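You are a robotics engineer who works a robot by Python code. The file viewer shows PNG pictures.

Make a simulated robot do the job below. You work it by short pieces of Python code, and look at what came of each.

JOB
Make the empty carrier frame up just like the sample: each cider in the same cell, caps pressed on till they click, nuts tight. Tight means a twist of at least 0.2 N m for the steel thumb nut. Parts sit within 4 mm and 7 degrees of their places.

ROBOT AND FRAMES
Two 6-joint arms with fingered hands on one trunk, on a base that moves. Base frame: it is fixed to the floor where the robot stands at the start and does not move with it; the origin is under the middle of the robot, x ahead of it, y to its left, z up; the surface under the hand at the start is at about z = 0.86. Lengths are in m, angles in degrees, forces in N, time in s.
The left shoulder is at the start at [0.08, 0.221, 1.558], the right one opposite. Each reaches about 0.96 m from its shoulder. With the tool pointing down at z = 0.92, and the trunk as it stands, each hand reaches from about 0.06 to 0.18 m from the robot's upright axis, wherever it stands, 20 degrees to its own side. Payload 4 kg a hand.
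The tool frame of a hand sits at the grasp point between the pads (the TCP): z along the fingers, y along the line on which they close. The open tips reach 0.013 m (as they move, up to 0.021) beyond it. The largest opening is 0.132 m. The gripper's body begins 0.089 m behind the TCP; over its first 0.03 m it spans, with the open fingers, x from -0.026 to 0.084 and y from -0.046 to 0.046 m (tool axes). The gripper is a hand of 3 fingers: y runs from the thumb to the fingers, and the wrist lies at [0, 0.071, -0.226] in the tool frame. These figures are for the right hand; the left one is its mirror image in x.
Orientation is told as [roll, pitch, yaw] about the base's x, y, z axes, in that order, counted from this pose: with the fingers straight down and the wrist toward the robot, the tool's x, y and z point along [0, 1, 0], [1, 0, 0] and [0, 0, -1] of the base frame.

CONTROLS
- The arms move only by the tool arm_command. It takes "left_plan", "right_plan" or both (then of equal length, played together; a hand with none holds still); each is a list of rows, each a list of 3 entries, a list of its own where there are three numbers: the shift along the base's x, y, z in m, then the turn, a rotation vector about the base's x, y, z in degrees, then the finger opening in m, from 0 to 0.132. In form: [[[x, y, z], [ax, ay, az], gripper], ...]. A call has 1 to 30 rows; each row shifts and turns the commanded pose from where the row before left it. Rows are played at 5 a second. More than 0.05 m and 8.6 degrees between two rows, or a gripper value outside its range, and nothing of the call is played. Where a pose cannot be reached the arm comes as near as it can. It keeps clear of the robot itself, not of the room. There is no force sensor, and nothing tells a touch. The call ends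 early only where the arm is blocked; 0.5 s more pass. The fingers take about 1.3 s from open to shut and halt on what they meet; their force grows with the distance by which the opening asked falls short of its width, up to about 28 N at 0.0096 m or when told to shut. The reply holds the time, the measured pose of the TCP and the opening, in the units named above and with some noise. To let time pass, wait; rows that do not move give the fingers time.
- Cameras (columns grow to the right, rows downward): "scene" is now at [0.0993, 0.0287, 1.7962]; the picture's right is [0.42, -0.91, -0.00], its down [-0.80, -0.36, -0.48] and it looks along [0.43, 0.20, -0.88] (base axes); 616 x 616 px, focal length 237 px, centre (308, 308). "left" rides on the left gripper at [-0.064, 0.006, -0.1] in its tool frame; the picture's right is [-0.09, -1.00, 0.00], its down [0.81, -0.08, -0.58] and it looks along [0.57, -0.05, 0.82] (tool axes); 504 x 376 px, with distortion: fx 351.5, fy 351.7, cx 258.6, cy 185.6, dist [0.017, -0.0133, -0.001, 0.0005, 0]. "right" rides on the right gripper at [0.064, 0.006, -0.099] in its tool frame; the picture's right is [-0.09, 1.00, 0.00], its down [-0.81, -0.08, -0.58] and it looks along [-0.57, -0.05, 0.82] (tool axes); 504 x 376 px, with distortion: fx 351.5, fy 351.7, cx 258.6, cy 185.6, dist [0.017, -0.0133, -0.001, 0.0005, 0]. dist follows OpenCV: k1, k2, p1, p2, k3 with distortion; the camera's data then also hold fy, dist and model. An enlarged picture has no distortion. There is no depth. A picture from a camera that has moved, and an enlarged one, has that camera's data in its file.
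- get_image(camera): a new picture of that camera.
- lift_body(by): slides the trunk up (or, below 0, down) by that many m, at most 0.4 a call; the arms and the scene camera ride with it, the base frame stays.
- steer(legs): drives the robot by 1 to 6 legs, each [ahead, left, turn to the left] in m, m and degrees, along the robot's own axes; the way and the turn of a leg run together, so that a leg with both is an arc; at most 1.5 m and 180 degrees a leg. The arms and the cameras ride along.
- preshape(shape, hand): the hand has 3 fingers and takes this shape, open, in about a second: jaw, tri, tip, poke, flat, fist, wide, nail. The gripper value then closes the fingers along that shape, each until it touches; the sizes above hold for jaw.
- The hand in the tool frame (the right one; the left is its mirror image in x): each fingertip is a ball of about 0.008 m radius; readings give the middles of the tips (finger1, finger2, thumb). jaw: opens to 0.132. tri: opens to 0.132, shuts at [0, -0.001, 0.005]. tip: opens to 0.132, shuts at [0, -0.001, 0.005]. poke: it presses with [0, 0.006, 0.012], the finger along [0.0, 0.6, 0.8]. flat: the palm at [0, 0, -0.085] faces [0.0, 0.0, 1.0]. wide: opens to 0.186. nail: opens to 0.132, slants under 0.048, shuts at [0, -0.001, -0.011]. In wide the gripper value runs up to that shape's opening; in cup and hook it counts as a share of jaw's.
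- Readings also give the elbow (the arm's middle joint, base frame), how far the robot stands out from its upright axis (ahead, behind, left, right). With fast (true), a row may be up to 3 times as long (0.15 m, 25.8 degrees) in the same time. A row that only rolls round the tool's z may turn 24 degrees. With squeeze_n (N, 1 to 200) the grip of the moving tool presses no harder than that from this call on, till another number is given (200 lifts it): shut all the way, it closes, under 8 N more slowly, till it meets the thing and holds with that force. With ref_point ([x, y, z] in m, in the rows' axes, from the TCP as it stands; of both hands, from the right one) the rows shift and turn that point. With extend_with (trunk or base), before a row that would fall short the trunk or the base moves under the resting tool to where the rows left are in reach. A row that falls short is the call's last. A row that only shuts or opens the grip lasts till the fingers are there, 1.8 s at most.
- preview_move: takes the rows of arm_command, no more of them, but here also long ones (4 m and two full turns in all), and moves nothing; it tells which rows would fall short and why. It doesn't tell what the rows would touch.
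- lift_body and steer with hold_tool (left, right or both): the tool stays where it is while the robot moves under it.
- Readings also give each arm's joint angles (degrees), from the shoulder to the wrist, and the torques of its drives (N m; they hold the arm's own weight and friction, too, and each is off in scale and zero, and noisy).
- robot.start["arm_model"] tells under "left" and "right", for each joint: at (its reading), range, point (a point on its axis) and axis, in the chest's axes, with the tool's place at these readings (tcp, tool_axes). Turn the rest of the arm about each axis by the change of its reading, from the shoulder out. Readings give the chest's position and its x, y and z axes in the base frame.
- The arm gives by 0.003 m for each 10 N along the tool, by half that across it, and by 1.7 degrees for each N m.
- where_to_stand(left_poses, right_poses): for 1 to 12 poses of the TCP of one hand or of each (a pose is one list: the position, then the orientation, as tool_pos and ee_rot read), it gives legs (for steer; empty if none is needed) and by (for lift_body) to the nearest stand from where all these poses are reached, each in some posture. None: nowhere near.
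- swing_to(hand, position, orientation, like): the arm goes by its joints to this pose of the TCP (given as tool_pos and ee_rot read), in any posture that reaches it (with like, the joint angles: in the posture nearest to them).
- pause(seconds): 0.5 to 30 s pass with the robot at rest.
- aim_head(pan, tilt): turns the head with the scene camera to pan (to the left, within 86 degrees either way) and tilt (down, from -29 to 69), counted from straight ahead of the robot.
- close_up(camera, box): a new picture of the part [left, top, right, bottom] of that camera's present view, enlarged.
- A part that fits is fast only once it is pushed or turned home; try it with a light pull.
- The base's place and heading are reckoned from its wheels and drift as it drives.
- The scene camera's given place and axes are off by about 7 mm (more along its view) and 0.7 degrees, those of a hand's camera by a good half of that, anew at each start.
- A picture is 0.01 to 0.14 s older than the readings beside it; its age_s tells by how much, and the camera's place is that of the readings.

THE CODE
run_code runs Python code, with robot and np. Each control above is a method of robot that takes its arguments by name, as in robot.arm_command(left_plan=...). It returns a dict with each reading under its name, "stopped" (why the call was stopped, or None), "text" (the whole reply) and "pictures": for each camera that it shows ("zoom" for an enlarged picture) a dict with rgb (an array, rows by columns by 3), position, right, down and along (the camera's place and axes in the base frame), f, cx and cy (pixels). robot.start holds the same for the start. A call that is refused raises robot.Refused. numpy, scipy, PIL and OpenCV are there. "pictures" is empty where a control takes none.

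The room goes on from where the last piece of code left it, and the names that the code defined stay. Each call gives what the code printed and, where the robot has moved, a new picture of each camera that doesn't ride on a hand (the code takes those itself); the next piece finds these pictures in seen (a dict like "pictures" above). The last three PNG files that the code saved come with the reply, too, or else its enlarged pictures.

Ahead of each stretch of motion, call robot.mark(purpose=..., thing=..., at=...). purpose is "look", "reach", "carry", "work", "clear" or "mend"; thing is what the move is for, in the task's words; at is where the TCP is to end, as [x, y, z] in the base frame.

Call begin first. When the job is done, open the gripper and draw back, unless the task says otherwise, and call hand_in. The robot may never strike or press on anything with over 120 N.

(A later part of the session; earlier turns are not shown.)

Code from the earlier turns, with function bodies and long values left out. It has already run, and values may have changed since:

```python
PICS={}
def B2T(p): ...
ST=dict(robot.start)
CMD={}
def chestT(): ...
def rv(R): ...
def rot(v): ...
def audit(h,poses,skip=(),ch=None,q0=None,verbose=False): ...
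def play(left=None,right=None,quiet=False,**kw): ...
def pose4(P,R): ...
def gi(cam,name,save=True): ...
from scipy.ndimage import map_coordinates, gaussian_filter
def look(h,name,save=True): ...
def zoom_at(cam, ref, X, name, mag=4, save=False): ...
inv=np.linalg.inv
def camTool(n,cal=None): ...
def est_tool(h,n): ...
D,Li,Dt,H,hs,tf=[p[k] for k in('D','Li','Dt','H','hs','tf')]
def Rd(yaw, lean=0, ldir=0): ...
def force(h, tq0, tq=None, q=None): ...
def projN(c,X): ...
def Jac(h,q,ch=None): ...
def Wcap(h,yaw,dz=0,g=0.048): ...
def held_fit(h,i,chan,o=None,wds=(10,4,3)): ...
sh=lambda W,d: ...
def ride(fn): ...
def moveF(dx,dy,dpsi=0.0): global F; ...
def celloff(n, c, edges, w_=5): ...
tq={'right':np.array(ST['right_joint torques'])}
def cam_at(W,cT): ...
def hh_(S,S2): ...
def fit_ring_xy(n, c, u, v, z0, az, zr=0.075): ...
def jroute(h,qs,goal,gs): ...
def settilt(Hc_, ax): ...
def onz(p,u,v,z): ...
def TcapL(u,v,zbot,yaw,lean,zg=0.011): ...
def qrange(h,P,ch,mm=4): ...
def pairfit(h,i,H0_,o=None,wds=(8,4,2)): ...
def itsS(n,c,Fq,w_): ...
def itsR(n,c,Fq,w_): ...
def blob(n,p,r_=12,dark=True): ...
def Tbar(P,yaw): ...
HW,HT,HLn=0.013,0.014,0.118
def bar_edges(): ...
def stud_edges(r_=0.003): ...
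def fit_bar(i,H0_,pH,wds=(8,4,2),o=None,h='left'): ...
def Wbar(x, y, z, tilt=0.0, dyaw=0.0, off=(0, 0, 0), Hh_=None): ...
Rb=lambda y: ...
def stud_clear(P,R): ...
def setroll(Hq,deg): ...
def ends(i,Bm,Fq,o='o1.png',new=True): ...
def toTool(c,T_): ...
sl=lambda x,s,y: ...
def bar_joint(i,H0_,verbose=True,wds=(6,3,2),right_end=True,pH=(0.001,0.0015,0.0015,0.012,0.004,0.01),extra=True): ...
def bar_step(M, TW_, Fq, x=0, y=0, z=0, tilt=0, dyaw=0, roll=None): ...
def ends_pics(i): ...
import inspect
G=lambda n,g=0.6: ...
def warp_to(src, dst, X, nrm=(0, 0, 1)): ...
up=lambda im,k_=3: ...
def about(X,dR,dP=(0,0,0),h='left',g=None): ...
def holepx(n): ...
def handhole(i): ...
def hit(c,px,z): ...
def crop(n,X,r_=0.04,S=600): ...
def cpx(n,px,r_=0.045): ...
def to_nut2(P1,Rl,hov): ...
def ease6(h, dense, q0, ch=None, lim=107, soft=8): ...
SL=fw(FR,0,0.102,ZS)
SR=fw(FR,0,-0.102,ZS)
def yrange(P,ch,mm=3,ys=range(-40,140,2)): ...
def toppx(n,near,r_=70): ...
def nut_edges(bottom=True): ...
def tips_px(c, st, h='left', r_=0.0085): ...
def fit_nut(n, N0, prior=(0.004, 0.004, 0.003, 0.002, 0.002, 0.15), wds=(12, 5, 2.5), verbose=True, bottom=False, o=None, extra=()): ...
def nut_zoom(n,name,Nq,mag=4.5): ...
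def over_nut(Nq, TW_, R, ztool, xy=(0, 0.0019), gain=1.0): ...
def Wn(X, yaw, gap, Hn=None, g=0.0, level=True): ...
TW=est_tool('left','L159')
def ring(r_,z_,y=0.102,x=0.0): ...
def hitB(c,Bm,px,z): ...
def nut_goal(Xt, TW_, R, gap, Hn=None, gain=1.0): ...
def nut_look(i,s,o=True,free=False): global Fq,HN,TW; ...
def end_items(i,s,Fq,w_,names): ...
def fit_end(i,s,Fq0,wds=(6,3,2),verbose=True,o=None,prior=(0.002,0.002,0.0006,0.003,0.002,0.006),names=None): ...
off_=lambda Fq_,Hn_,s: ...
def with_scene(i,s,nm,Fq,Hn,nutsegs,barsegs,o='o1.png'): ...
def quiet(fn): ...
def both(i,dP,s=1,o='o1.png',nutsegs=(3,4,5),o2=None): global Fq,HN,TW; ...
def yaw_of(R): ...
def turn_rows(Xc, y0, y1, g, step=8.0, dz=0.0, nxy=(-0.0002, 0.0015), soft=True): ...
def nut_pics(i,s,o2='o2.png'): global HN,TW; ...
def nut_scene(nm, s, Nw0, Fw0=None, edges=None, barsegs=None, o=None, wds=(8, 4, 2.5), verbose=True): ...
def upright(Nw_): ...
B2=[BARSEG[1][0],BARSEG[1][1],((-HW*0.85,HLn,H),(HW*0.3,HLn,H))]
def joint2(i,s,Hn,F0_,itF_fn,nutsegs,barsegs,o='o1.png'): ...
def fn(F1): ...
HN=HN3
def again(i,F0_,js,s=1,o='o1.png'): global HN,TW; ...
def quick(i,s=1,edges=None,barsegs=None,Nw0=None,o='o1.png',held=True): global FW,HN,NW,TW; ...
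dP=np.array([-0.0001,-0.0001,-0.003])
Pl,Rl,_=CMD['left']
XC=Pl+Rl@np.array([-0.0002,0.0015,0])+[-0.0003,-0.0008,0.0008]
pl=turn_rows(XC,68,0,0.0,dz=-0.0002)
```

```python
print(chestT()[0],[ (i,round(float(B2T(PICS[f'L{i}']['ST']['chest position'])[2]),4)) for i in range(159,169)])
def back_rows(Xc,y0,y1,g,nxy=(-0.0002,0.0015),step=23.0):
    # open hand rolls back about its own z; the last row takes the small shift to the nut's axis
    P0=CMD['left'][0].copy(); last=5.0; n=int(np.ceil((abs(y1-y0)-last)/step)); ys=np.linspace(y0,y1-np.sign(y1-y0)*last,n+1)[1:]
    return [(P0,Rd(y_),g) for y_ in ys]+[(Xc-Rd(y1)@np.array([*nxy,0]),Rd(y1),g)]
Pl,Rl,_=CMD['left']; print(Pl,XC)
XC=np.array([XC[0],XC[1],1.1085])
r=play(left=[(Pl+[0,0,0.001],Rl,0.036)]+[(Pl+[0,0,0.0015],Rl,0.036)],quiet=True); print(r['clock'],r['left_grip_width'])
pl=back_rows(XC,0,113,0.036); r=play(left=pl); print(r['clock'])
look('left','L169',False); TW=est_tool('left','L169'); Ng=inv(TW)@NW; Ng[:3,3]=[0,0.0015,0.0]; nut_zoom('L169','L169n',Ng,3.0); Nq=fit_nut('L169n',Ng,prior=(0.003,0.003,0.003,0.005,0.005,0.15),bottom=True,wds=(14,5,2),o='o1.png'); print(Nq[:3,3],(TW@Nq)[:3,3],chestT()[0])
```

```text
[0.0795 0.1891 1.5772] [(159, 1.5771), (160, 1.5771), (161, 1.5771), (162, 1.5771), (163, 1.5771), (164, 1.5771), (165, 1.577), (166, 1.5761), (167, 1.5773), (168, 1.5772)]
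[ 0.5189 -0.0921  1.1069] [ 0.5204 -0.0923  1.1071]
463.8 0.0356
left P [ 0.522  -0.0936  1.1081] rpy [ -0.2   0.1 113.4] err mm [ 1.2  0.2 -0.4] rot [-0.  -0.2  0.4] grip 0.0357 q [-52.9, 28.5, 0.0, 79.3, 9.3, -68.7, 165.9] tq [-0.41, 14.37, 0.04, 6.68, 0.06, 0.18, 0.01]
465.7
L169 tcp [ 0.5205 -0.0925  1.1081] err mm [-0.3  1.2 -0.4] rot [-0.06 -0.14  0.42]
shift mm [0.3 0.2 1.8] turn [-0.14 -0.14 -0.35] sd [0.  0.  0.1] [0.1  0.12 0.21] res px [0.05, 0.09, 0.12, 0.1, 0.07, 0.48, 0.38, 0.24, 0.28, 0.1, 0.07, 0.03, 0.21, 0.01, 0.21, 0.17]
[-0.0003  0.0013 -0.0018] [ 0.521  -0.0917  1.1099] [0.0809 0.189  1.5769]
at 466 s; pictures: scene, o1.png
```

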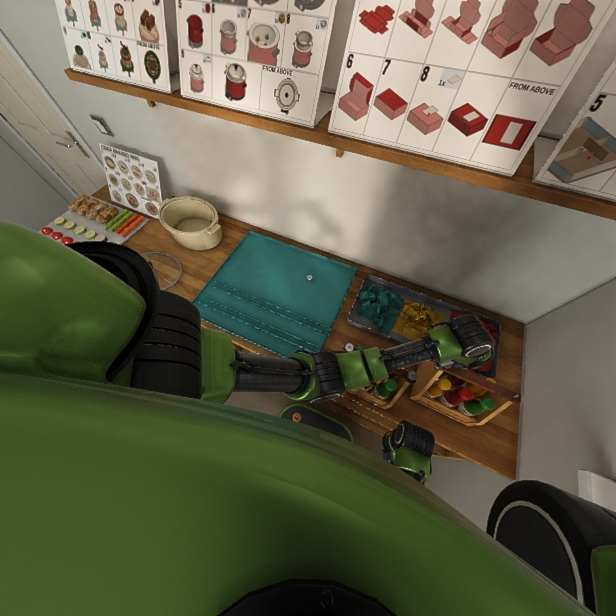

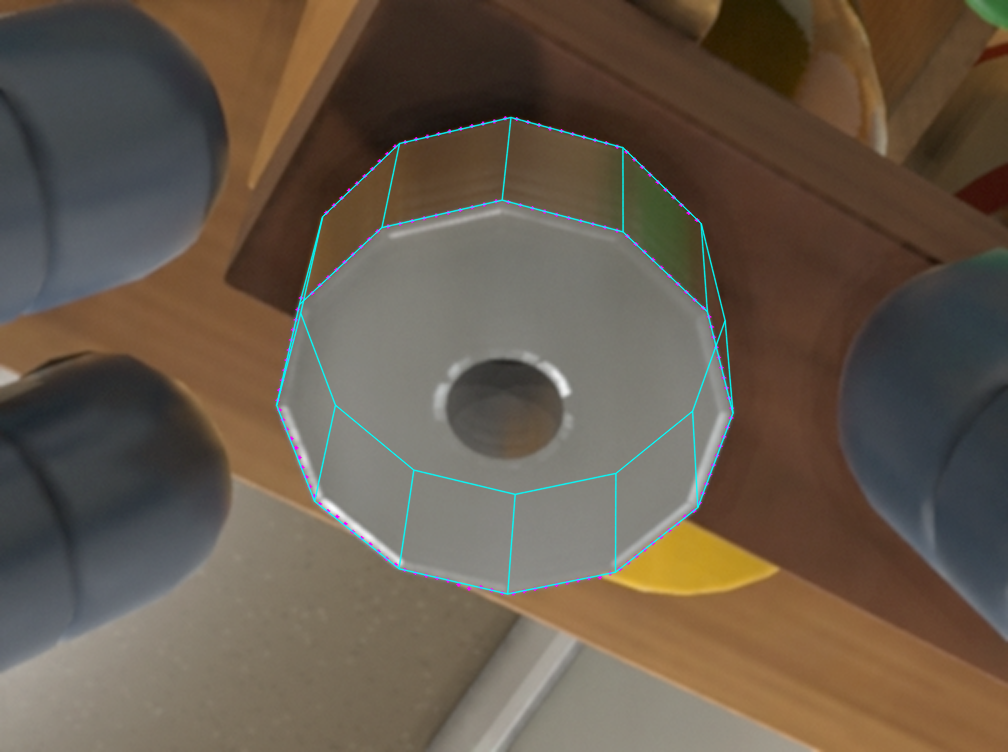

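```python
HN=Nq.copy(); LOGN=[]
def hold_row(g): return (CMD['left'][0].copy(),CMD['left'][1].copy(),g)
def after(i,s,barsegs,spin_w,o='o1.png',o3='o3.png'):
    # pictures at the end of a stroke; spin_w: the nut's expected turn in the room, degrees
    global HN,TW,NW,FW
    n=f'L{i}'; p=gi('left',n,False); TW=est_tool('left',n); Ng=inv(TW)@pose4([0,0,0],rot([0,0,spin_w])); Ng[:3,3]=HN[:3,3]; nut_zoom(n,n+'n',Ng,3.2); best=None
    for da in(0,-10,10):
        Nq_=fit_nut(n+'n',Ng@pose4([0,0,0],rot([0,0,da])),prior=(0.002,0.002,0.0015,0.006,0.006,0.15),bottom=True,wds=(9,4,2),verbose=False); sc=nut_score(n+'n',Nq_)
        if best is None or sc>best[0]: best=(sc,Nq_)
    HN=fit_nut(n+'n',best[1],prior=(0.001,0.001,0.001,0.004,0.004,0.05),bottom=True,wds=(2,),verbose=False,o=o3); sp=np.degrees(np.arctan2(*(TW@HN)[1::-1,0])); d_=(sp-spin_w+15)%30-15
    gi('scene',f'S{i}',False); zoom_at('scene',f'S{i}',(SL if s>0 else SR)+[-0.004,0,0.005],f'S{i}m',mag=30)
    edges=[j for j,(a,b) in enumerate(nut_edges()[:12]) if min(np.linalg.norm((HN@np.r_[(np.array(a)+b)/2,1])[:2]-np.array(t_)[:2]) for t_ in ST['left_fingertips'])>0.0095]
    N0=upright(TW@HN); 
    if NW is not None: N0[:3,3]=NW[:3,3]
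    NW,FW,hg=nut_scene(f'S{i}m',s,N0,barsegs=barsegs,edges=edges,o=o)
    print('nut in tool',np.round(HN[:3,3]*1000,1),'lag behind the hand (mod 30) %.1f'%d_,'grip',ST['left_grip_width'],'err',np.round((TW[:3,3]-CMD['left'][0])*1000,1),np.round(rv(TW[:3,:3]@CMD['left'][1].T),2),'tq',ST['left_joint torques']); LOGN.append((i,hg,d_)); return spin_w+d_
def nut_score(n,Nq_):
    c=camTool(n); im=PICS[n]['rgb'].astype(float); dk=tips_px(c,PICS[n]['ST']); v=[]
    for a,b in nut_edges()[:12]:
        p,q=projN(c,(Nq_@np.r_[a,1])[:3]),projN(c,(Nq_@np.r_[b,1])[:3]); nn=np.array([-(q-p)[1],(q-p)[0]]); nn/=np.linalg.norm(nn)
        for t_ in np.linspace(0.05,0.95,8):
            x=p+(q-p)*t_
            if (np.linalg.norm(x-dk[:,:2],axis=1)-dk[:,2]).min()>3: v.append(np.linalg.norm([map_coordinates(im[...,k_],[[x[1]+1.2*nn[1]],[x[0]+1.2*nn[0]]],order=1)[0]-map_coordinates(im[...,k_],[[x[1]-1.2*nn[1]],[x[0]-1.2*nn[0]]],order=1)[0] for k_ in range(3)]))
    return np.mean(np.sqrt(v))
B3=[((-HW,0.116,H),(-HW,0.105,H)),((-HW,0.045,H),(-HW,0.025,H)),((-HW*0.85,HLn,H),(HW*0.8,HLn,H))]
SP=float(np.degrees(np.arctan2(*(TW@Nq)[1::-1,0]))); print(SP)
pl=[hold_row(0.0)]+turn_rows(XC,113,6,0.0,step=8.4,dz=-0.0002); r=play(left=pl,squeeze_n=12,quiet=True); print(r['clock'],r['stopped']); SP=after(170,1,B3,SP-107)
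```

```text
-31.962538744495845
470.2 None
S170m off the axis sideways -0.25 mm; gap to the bar if on the axis 3.18 mm; spin -130.5 res [0.2, 0.2, 0.1, 0.2, 0.2, 0.2, 0.6] bar shift [ 1.  -0.7] -0.42
nut in tool [-0.6  1.9 -2.1] lag behind the hand (mod 30) 5.7 grip 0.0175 err [-0.1  1.8 -0.5] [-0.05  0.27  0.18] tq [0.13, 19.79, 0.06, 6.9, 0.17, 0.03, -0.17]
at 470 s; pictures: scene, o3.png, o1.png
```

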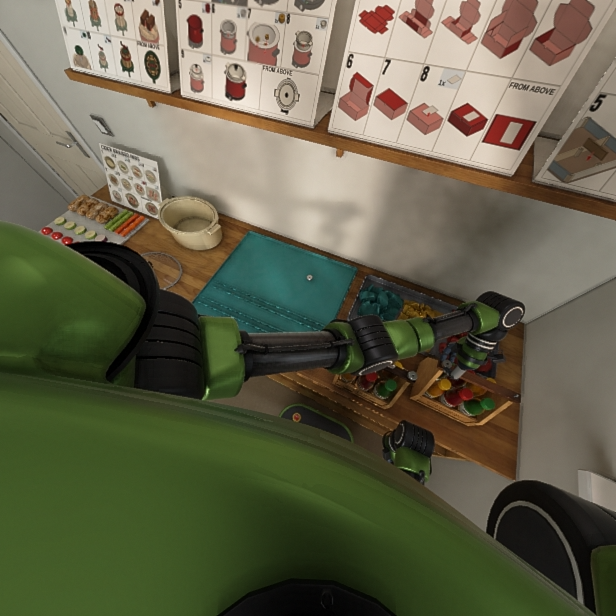

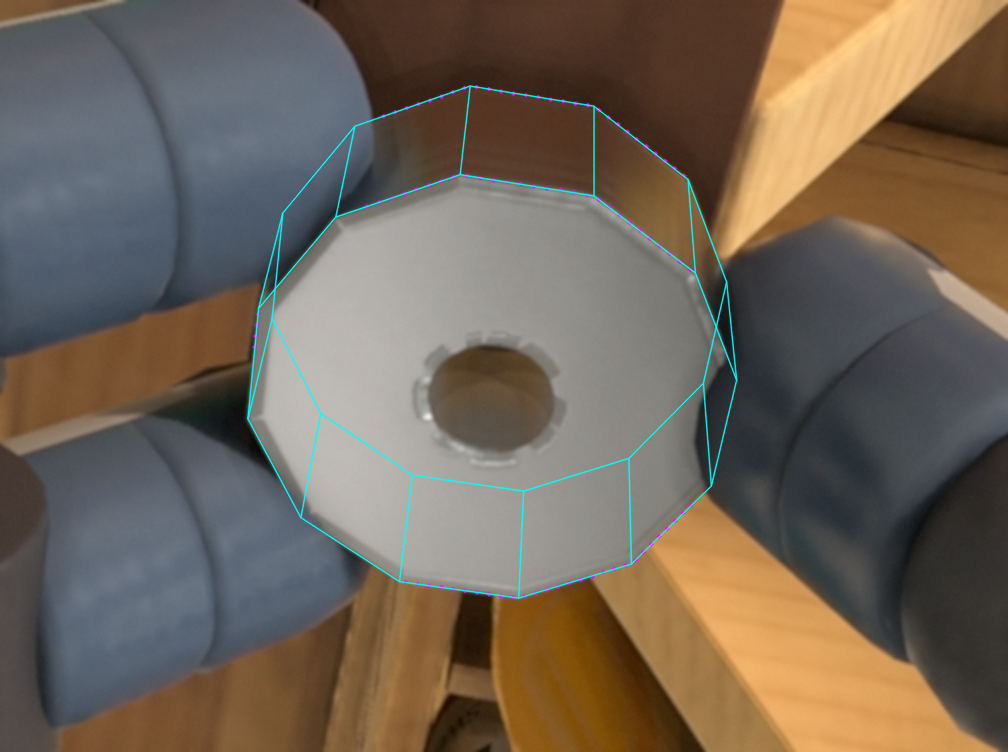

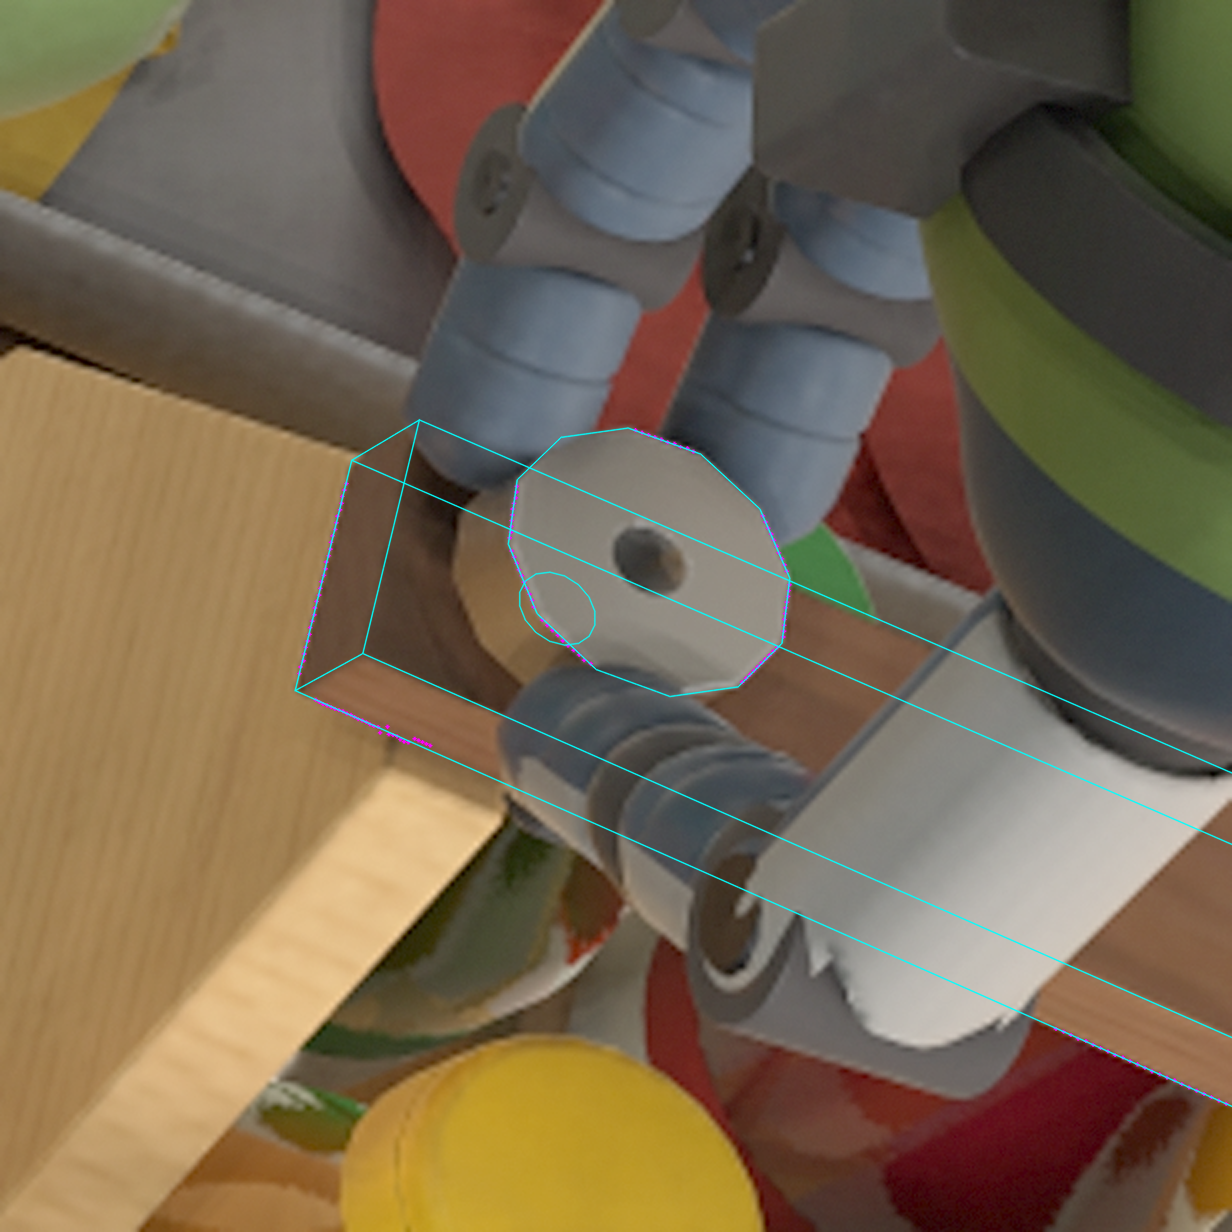

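```python
def cycle(i,s,ya,yb,zc,sq=12,barsegs=B3,gopen=0.035):
    global SP,XC
    y0=yaw_of(CMD['left'][1]); XC=np.array([XC[0],XC[1],zc]); pl=[hold_row(gopen)]+back_rows(XC,y0,ya,gopen); pl+=[(pl[-1][0],pl[-1][1],0.0)]+turn_rows(XC,ya,yb,0.0,step=8.4,dz=-0.0003)
    r=play(left=pl,squeeze_n=sq,quiet=True); print('clock',r['clock'],r['stopped'],len(pl)); assert not r['stopped']; SP=after(i,s,barsegs,SP-(ya-yb)); return LOGN[-1]
zc=1.1088
for i in(171,172,173):
    g0=LOGN[-1][1]; _,hg,lag=cycle(i,1,113,6,zc); zc-=0.0003
    if not(0.0001<g0-hg<0.0007) or abs(lag)>12: print('check'); break
```

```text
clock 477.1 None 22
S171m off the axis sideways -0.21 mm; gap to the bar if on the axis 2.96 mm; spin 118.9 res [0.2, 0.4, 0.2, 0.3, 0.2, 0.1] bar shift [ 1.  -0.7] -0.36
nut in tool [-0.6  1.8 -0.8] lag behind the hand (mod 30) -3.1 grip 0.019 err [ 0.6  2.  -0.2] [-0.29  0.17  0.18] tq [0.52, 19.59, -0.36, 6.68, 0.15, -0.16, -0.06]
clock 483.8 None 22
S172m off the axis sideways -0.22 mm; gap to the bar if on the axis 2.63 mm; spin 15.4 res [0.2, 0.2, 0.6, 0.2, 0.1, 0.2] bar shift [ 1.  -0.7] -0.39
nut in tool [-0.2  1.2 -0.7] lag behind the hand (mod 30) 3.0 grip 0.0176 err [0.1 1.6 0.3] [-0.42  0.52  0.1 ] tq [-0.06, 20.4, -0.18, 7.09, 0.5, 0.09, -0.19]
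clock 490.8 None 22
S173m off the axis sideways -0.18 mm; gap to the bar if on the axis 2.36 mm; spin -114.6 res [0.0, 0.2, 0.4, 0.2, 0.2] bar shift [ 0.9 -0.7] -0.37
nut in tool [ 0.   1.4 -0.4] lag behind the hand (mod 30) 7.9 grip 0.0175 err [0.7 1.1 0.9] [-0.05  0.07  0.3 ] tq [1.36, 19.08, 0.29, 6.7, -0.07, -0.48, 0.25]
at 491 s; pictures: scene, o3.png, o1.png
```

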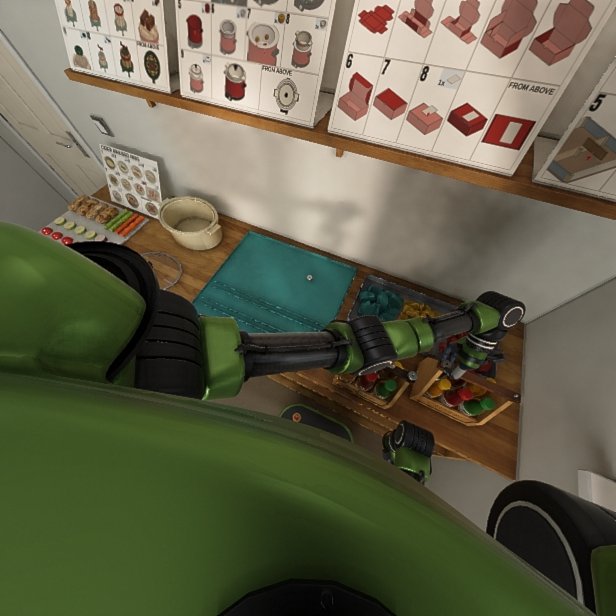

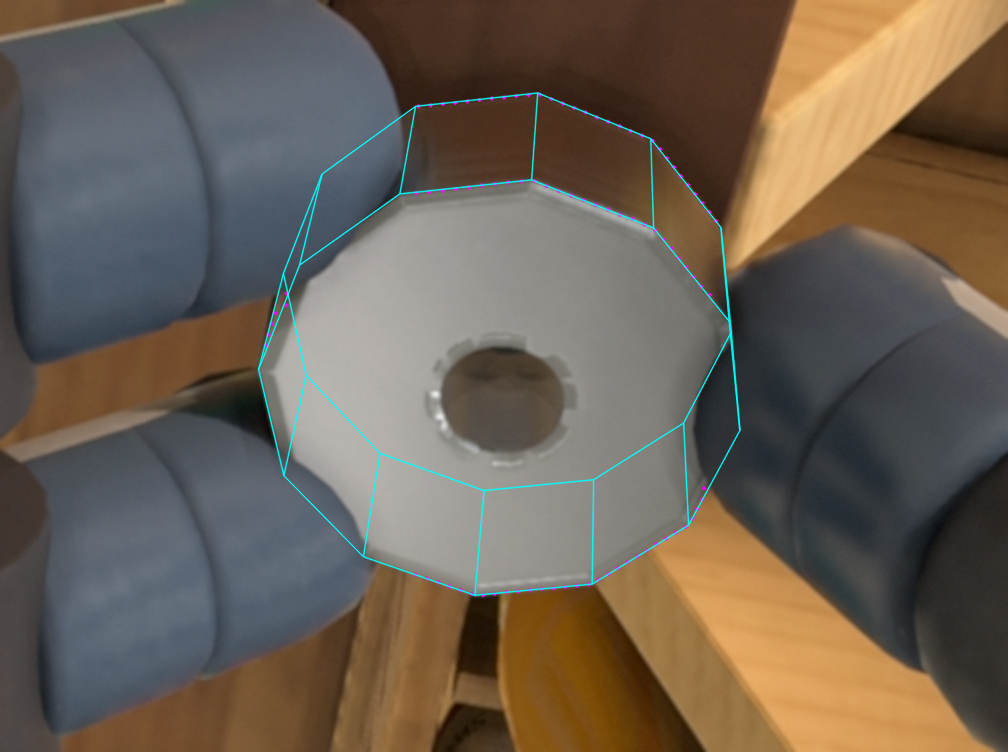

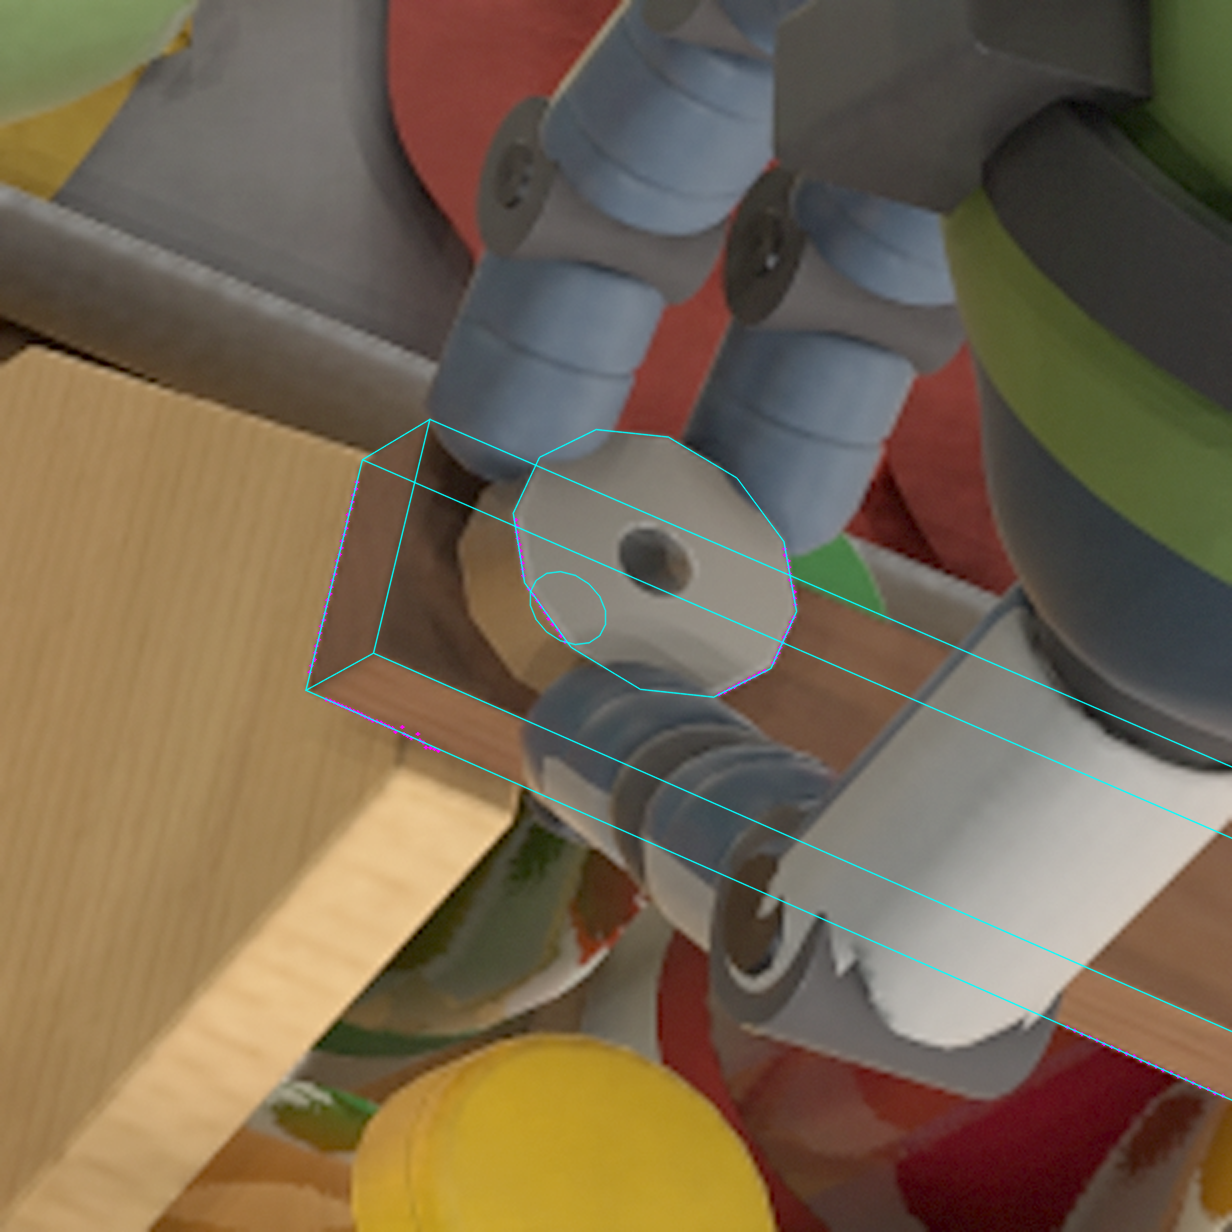

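```python
for i in range(174,181):
    g0=LOGN[-1][1]; _,hg,lag=cycle(i,1,113,6,zc); zc-=0.00028
    if not(0.00013<g0-hg<0.0007) or abs(lag)>12: print('check'); break
```

```text
clock 497.7 None 22
S174m off the axis sideways -0.23 mm; gap to the bar if on the axis 2.00 mm; spin 166.4 res [0.2, 0.2, 0.2, 0.2, 0.3, 0.2, 0.4] bar shift [ 1.  -0.7] -0.41
nut in tool [ 0.1  0.9 -0.1] lag behind the hand (mod 30) -2.6 grip 0.0175 err [1.2 0.9 0.8] [-0.28  0.26  0.29] tq [0.96, 19.19, 0.08, 6.65, 0.01, -0.39, 0.08]
clock 504.6 None 22
S175m off the axis sideways -0.22 mm; gap to the bar if on the axis 1.76 mm; spin 60.6 res [0.2, 0.2, 0.2, 0.2, 0.2, 0.1] bar shift [ 1.1 -0.7] -0.41
nut in tool [-0.2  1.3  0.1] lag behind the hand (mod 30) 1.7 grip 0.0165 err [0.3 1.3 1.2] [-0.23  0.34 -0.03] tq [2.22, 18.58, 0.65, 6.37, -0.38, -0.22, 0.17]
clock 511.5 None 22
S176m off the axis sideways -0.23 mm; gap to the bar if on the axis 1.48 mm; spin -37.8 res [0.1, 0.3, 0.2, 0.7, 0.8, 0.2, 0.2] bar shift [ 1.  -0.6] -0.4
nut in tool [0.1 1.8 0.8] lag behind the hand (mod 30) 7.7 grip 0.0167 err [0.1 1.4 1.5] [-0.16  0.34  0.31] tq [2.74, 18.25, 0.01, 6.62, -0.38, -0.34, 0.14]
clock 518.4 None 22
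S177m off the axis sideways -0.22 mm; gap to the bar if on the axis 1.23 mm; spin -147.6 res [0.3, 0.3, 0.2, 0.3, 0.3, 0.3, 0.0] bar shift [ 1.  -0.6] -0.38
nut in tool [0.3 1.5 0.8] lag behind the hand (mod 30) -2.4 grip 0.0163 err [0.7 0.6 1.7] [-0.33  0.37  0.32] tq [1.24, 19.51, 0.16, 6.36, -0.05, -0.33, 0.12]
clock 525.3 None 22
S178m off the axis sideways -0.19 mm; gap to the bar if on the axis 0.91 mm; spin 106.8 res [0.2, 0.7, 0.2, 0.2, 0.2, 0.5] bar shift [ 1.  -0.6] -0.41
nut in tool [0.5 2.  1.5] lag behind the hand (mod 30) 0.8 grip 0.015 err [-0.3  0.5  2.8] [-0.35  0.33 -0.12] tq [2.35, 17.76, -0.27, 6.03, -0.52, -0.33, 0.26]
clock 532.2 None 22
S179m off the axis sideways -0.19 mm; gap to the bar if on the axis 0.65 mm; spin 6.3 res [0.5, 0.2, 0.3, 0.3, 0.2, 0.2] bar shift [ 1.  -0.7] -0.41
nut in tool [0.5 1.1 1. ] lag behind the hand (mod 30) 7.6 grip 0.0185 err [1.1 1.1 1.2] [-0.3   0.25  0.26] tq [1.36, 18.47, 0.41, 5.74, -0.17, -0.28, 0.07]
clock 538.9 None 22
S180m off the axis sideways -0.21 mm; gap to the bar if on the axis 0.26 mm; spin -98.7 res [0.2, 0.3, 0.5, 0.3, 0.6, 0.4, 0.2] bar shift [ 1.1 -0.6] -0.43
nut in tool [0.8 1.4 1.5] lag behind the hand (mod 30) 1.3 grip 0.0193 err [ 0.4 -0.   2.1] [-0.24  0.31 -0.2 ] tq [2.06, 19.26, 0.22, 6.27, -0.33, -0.92, 0.47]
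at 539 s; pictures: scene, o3.png, o1.png
```

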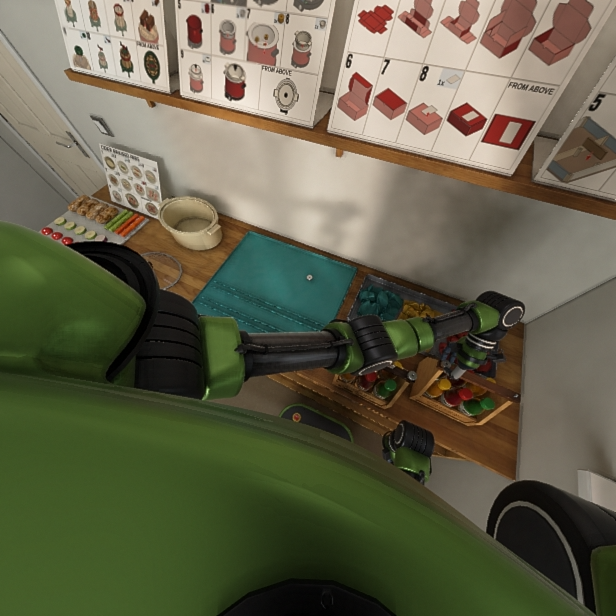

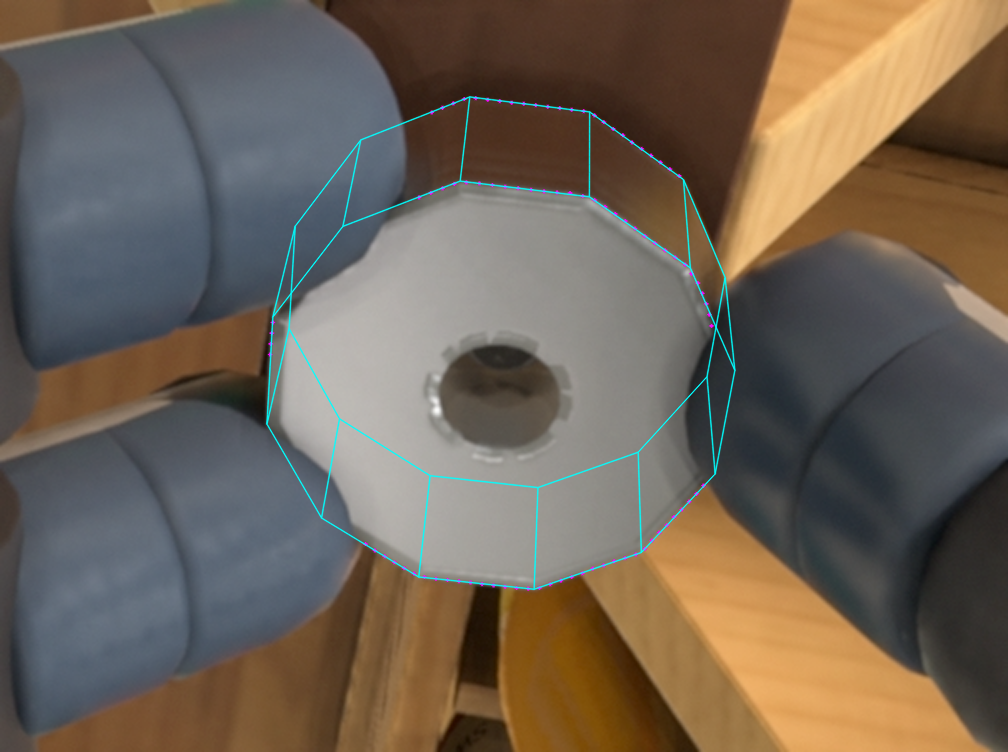

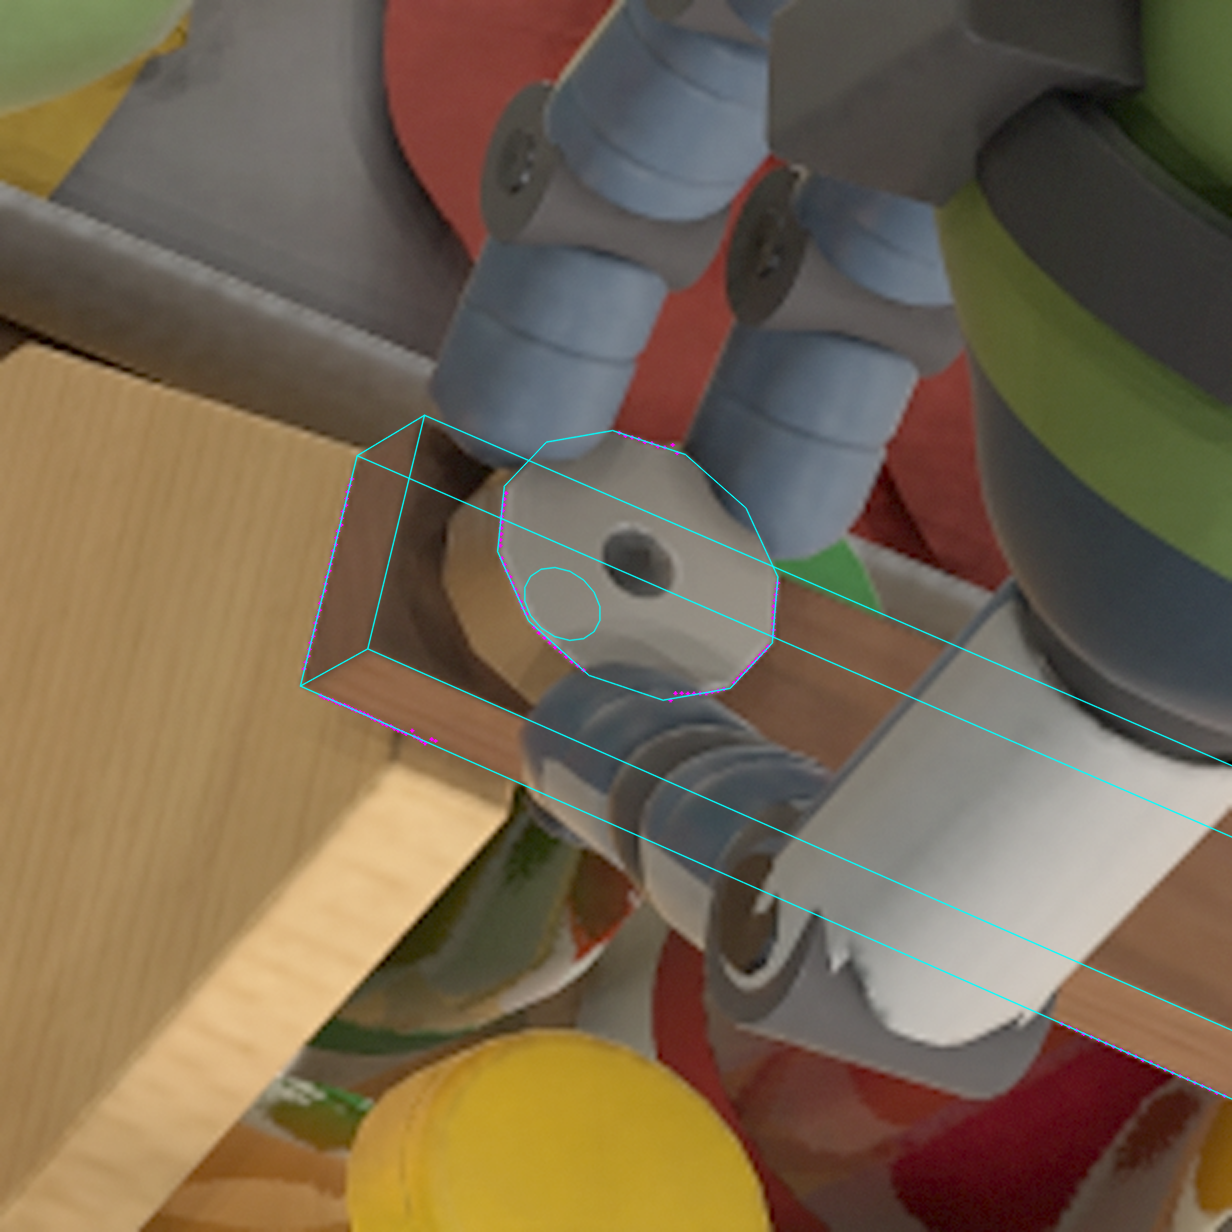

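```python
def open_back(i,ya,dX=(0,0,0),gopen=0.035):
    global XC,TW,HN
    y0=yaw_of(CMD['left'][1]); XC=XC+np.array(dX); r=play(left=[hold_row(gopen)]+back_rows(XC,y0,ya,gopen),quiet=True); return free_look(i)
def free_look(i):
    global TW,HN,SP
    n=f'L{i}'; look('left',n,False); TW=est_tool('left',n); Ng=inv(TW)@pose4([0,0,0],rot([0,0,SP])); Ng[:3,3]=[0,0.0015,-0.001]; nut_zoom(n,n+'n',Ng,3.0)
    HN=fit_nut(n+'n',Ng,prior=(0.003,0.003,0.003,0.005,0.005,0.15),bottom=True,wds=(16,6,2),o='o1.png'); sp=np.degrees(np.arctan2(*(TW@HN)[1::-1,0])); d_=(sp-SP+15)%30-15; SP+=d_
    print('nut in tool',np.round(HN[:3,3]*1000,2),'world',np.round((TW@HN)[:3,3],4),'spin change %.1f'%d_,'tq',ST['left_joint torques']); return HN
XC[2]=CMD['left'][0][2]; open_back(181,113,dX=(-0.0003,-0.0008,-0.0025));
```

```text
L181 tcp [ 0.5226 -0.0922  1.1057] err mm [2.1 2.3 2.2] rot [-0.12  0.02 -0.12]
shift mm [-0.6 -0.9 -0. ] turn [-0.02 -0.13  0.11] sd [0.  0.  0.1] [0.1  0.13 0.21] res px [0.21, 0.13, 0.1, 0.15, 0.15, 0.1, 0.16, 0.8, 0.48, 0.14, 0.4, 0.23, 0.16, 0.04, 0.11, 0.43]
nut in tool [ 0.42  2.46 -0.97] world [ 0.5213 -0.0905  1.1068] spin change 0.1 tq [-0.16, 14.32, 0.81, 7.0, 0.03, 0.23, -0.02]
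at 542 s; pictures: scene, o1.png
```

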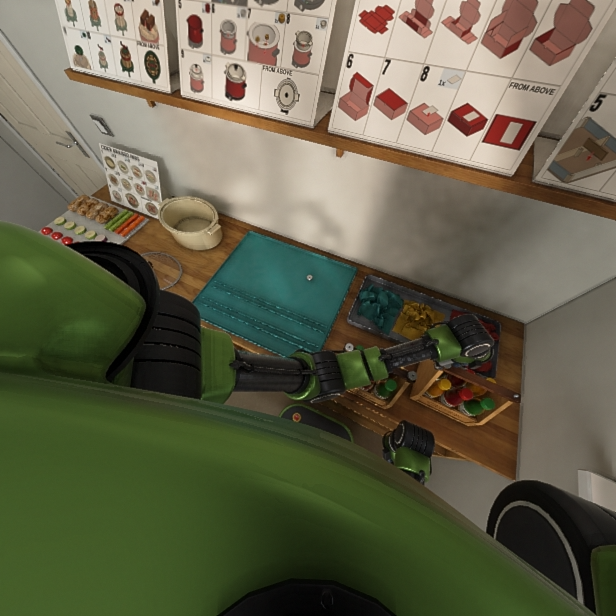

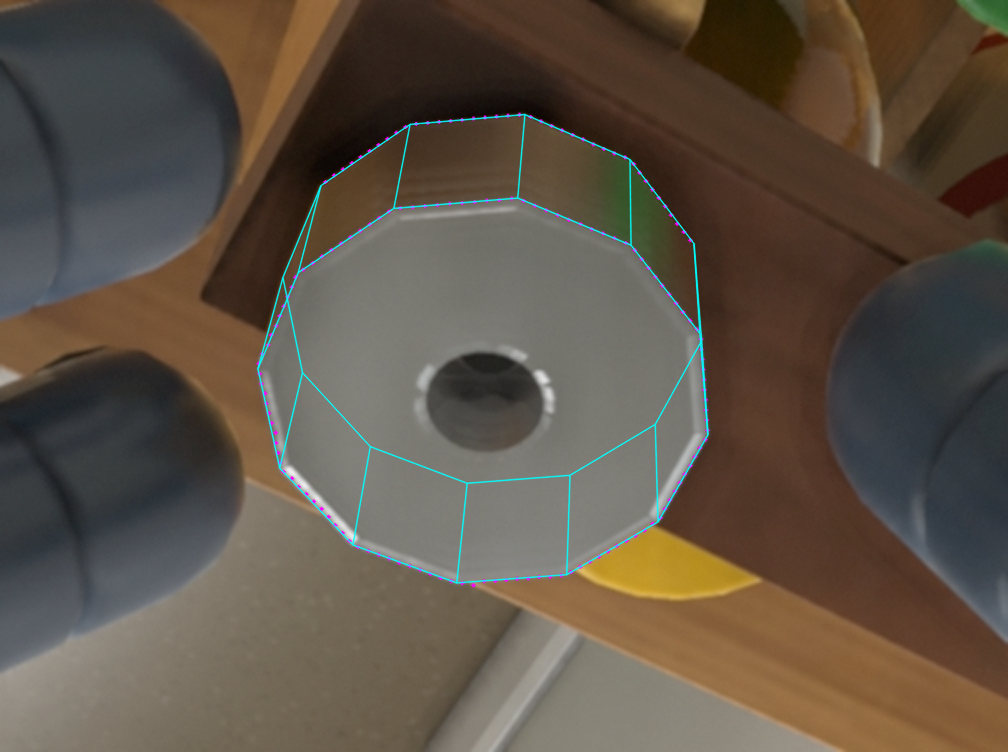

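```python
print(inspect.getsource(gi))
T_=[]
for j in range(8):
    r=robot.close_up(camera='left',box=[200,100,300,175]); T_.append(r.get('left_joint torques')); 
print(r['clock'],np.array(T_))
T_=[]
for j in range(4):
    r=robot.get_image(camera='left'); T_.append(r.get('left_joint torques')); 
print(r['clock'],np.array(T_))
```

```text
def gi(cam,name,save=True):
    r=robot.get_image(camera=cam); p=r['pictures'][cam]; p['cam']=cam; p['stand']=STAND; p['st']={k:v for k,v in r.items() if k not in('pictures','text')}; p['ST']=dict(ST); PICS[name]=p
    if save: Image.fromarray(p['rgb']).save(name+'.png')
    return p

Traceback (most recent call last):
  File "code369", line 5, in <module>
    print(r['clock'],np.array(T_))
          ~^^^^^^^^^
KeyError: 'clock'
at 542 s; pictures: 1145_zoom.png, 1146_zoom.png, 1147_zoom.png
```

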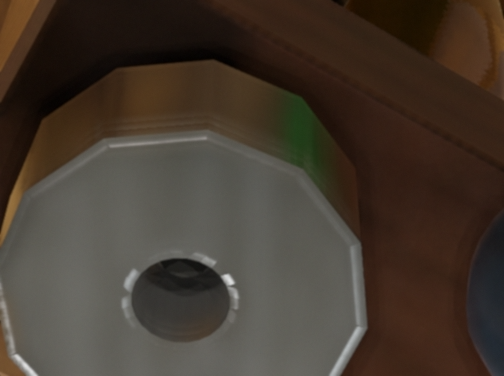

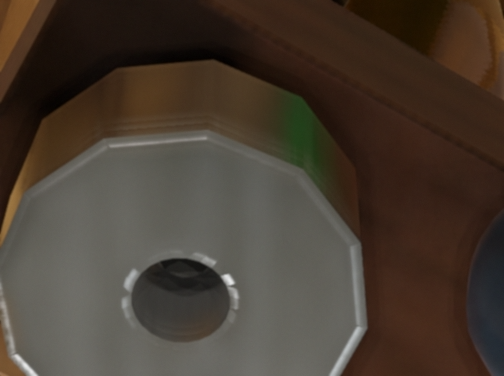

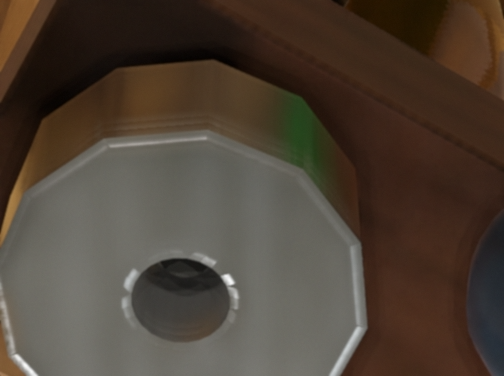

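```python
XC=XC+[-0.0007,0.0006,0.0]; XC[2]=CMD['left'][0][2]
def spin_in_hand(Hn): return float(np.degrees(np.arctan2(Hn[1,0],Hn[0,0])))
def held_look(i,o='o3.png'):
    global HN,TW,SP
    n=f'L{i}'; gi('left',n,False); TW=est_tool('left',n); nut_zoom(n,n+'n',HN,3.2); best=None; s0=spin_in_hand(HN)
    for da in(0,8,16,-8):
        Nq_=fit_nut(n+'n',HN@pose4([0,0,0],rot([0,0,da])),prior=(0.002,0.002,0.0015,0.006,0.006,0.15),bottom=True,wds=(9,4,2),verbose=False); sc=nut_score(n+'n',Nq_)
        if best is None or sc>best[0]+1e-3: best=(sc,Nq_)
    HN=fit_nut(n+'n',best[1],prior=(0.001,0.001,0.001,0.004,0.004,0.05),bottom=True,wds=(2,),verbose=False,o=o); lag=(s0-spin_in_hand(HN)+8)%30-8; SP=float(np.degrees(np.arctan2(*(TW@HN)[1::-1,0])))
    print(i,'yaw',round(yaw_of(TW[:3,:3]),1),'nut lagged %.1f'%lag,'in tool',np.round(HN[:3,3]*1000,1),'grip',ST['left_grip_width'],ST['left_fingertips'],'tq',ST['left_joint torques']); return lag
Pl,Rl,_=CMD['left']; P0=XC-Rd(113)@np.array([-0.0002,0.0015,0])
r=play(left=[(P0,Rd(113),0.035),(P0,Rd(113),0.0)]+turn_rows(XC,113,70,0.0,step=8.4),squeeze_n=24,quiet=True); held_look(182)
```

```text
182 yaw 70.1 nut lagged -0.5 in tool [0.8 1.8 0.8] grip 0.0176 [[-0.0113, 0.0154, 0.0052], [0.0117, 0.0154, 0.0035], [-0.0004, -0.016, 0.0031]] tq [1.66, 16.71, 0.46, 7.14, 0.07, -0.16, 0.01]
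at 545 s; pictures: scene, o3.png
```

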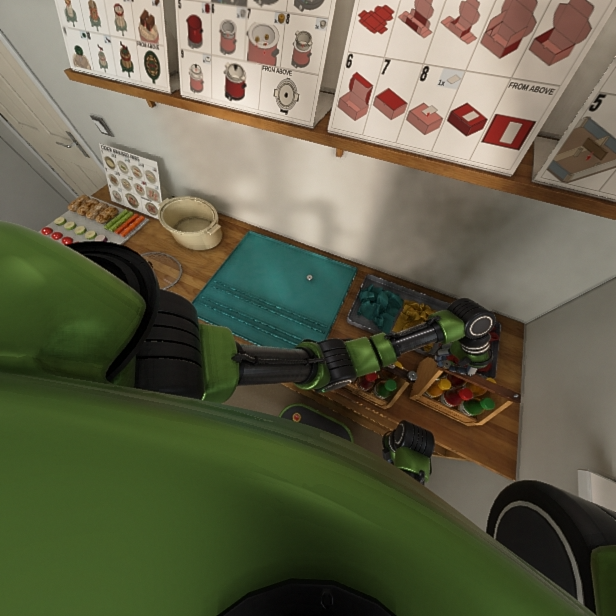

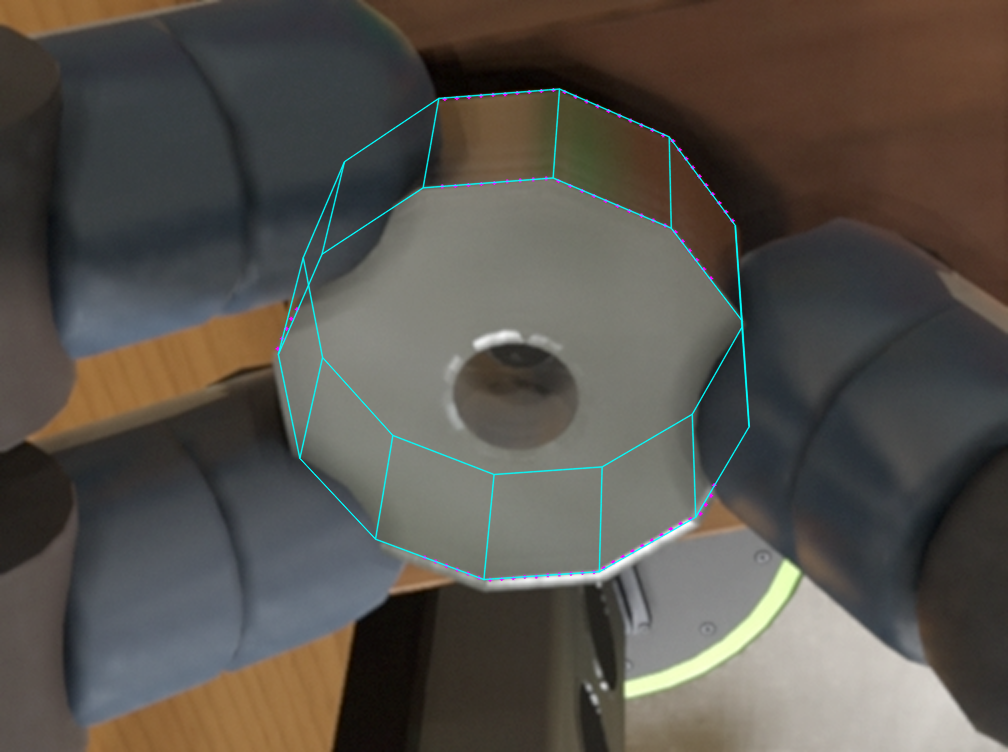

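```python
for i,(ya,yb) in((183,(70,38)),(184,(38,6))):
    r=play(left=turn_rows(XC,ya,yb,0.0,step=8.4),quiet=True); lag=held_look(i)
    if lag>3: break
gi('scene',f'S{i}',False); zoom_at('scene',f'S{i}',SL+[-0.004,0,0.005],f'S{i}m',mag=30)
def scene_nut(i,s,barsegs,o='o1.png'):
    global NW,FW
    edges=[j for j,(a,b) in enumerate(nut_edges()[:12]) if min(np.linalg.norm((HN@np.r_[(np.array(a)+b)/2,1])[:2]-np.array(t_)[:2]) for t_ in ST['left_fingertips'])>0.0095]
    N0=upright(TW@HN); N0[:3,3]=NW[:3,3]; NW,FW,hg=nut_scene(f'S{i}m',s,N0,barsegs=barsegs,edges=edges,o=o); return hg
scene_nut(i,1,B3)
```

```text
183 yaw 38.2 nut lagged 0.0 in tool [-0.3  1.9 -1.5] grip 0.0177 [[-0.0113, 0.0154, 0.0052], [0.0117, 0.0154, 0.0035], [-0.0004, -0.016, 0.0031]] tq [-0.09, 18.26, 0.71, 6.33, 0.66, -0.36, 0.08]
184 yaw 6.1 nut lagged 0.3 in tool [-0.3  1.9 -1.2] grip 0.0177 [[-0.0113, 0.0154, 0.0052], [0.0117, 0.0154, 0.0035], [-0.0004, -0.016, 0.0031]] tq [2.2, 22.1, 0.3, 8.12, 0.48, -0.07, -0.08]
S184m off the axis sideways -0.19 mm; gap to the bar if on the axis 0.03 mm; spin 153.9 res [0.0, 0.2, 0.2, 0.4, 0.4, 0.2] bar shift [ 1.1 -0.7] -0.41
at 548 s; pictures: scene, o3.png, o1.png
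```

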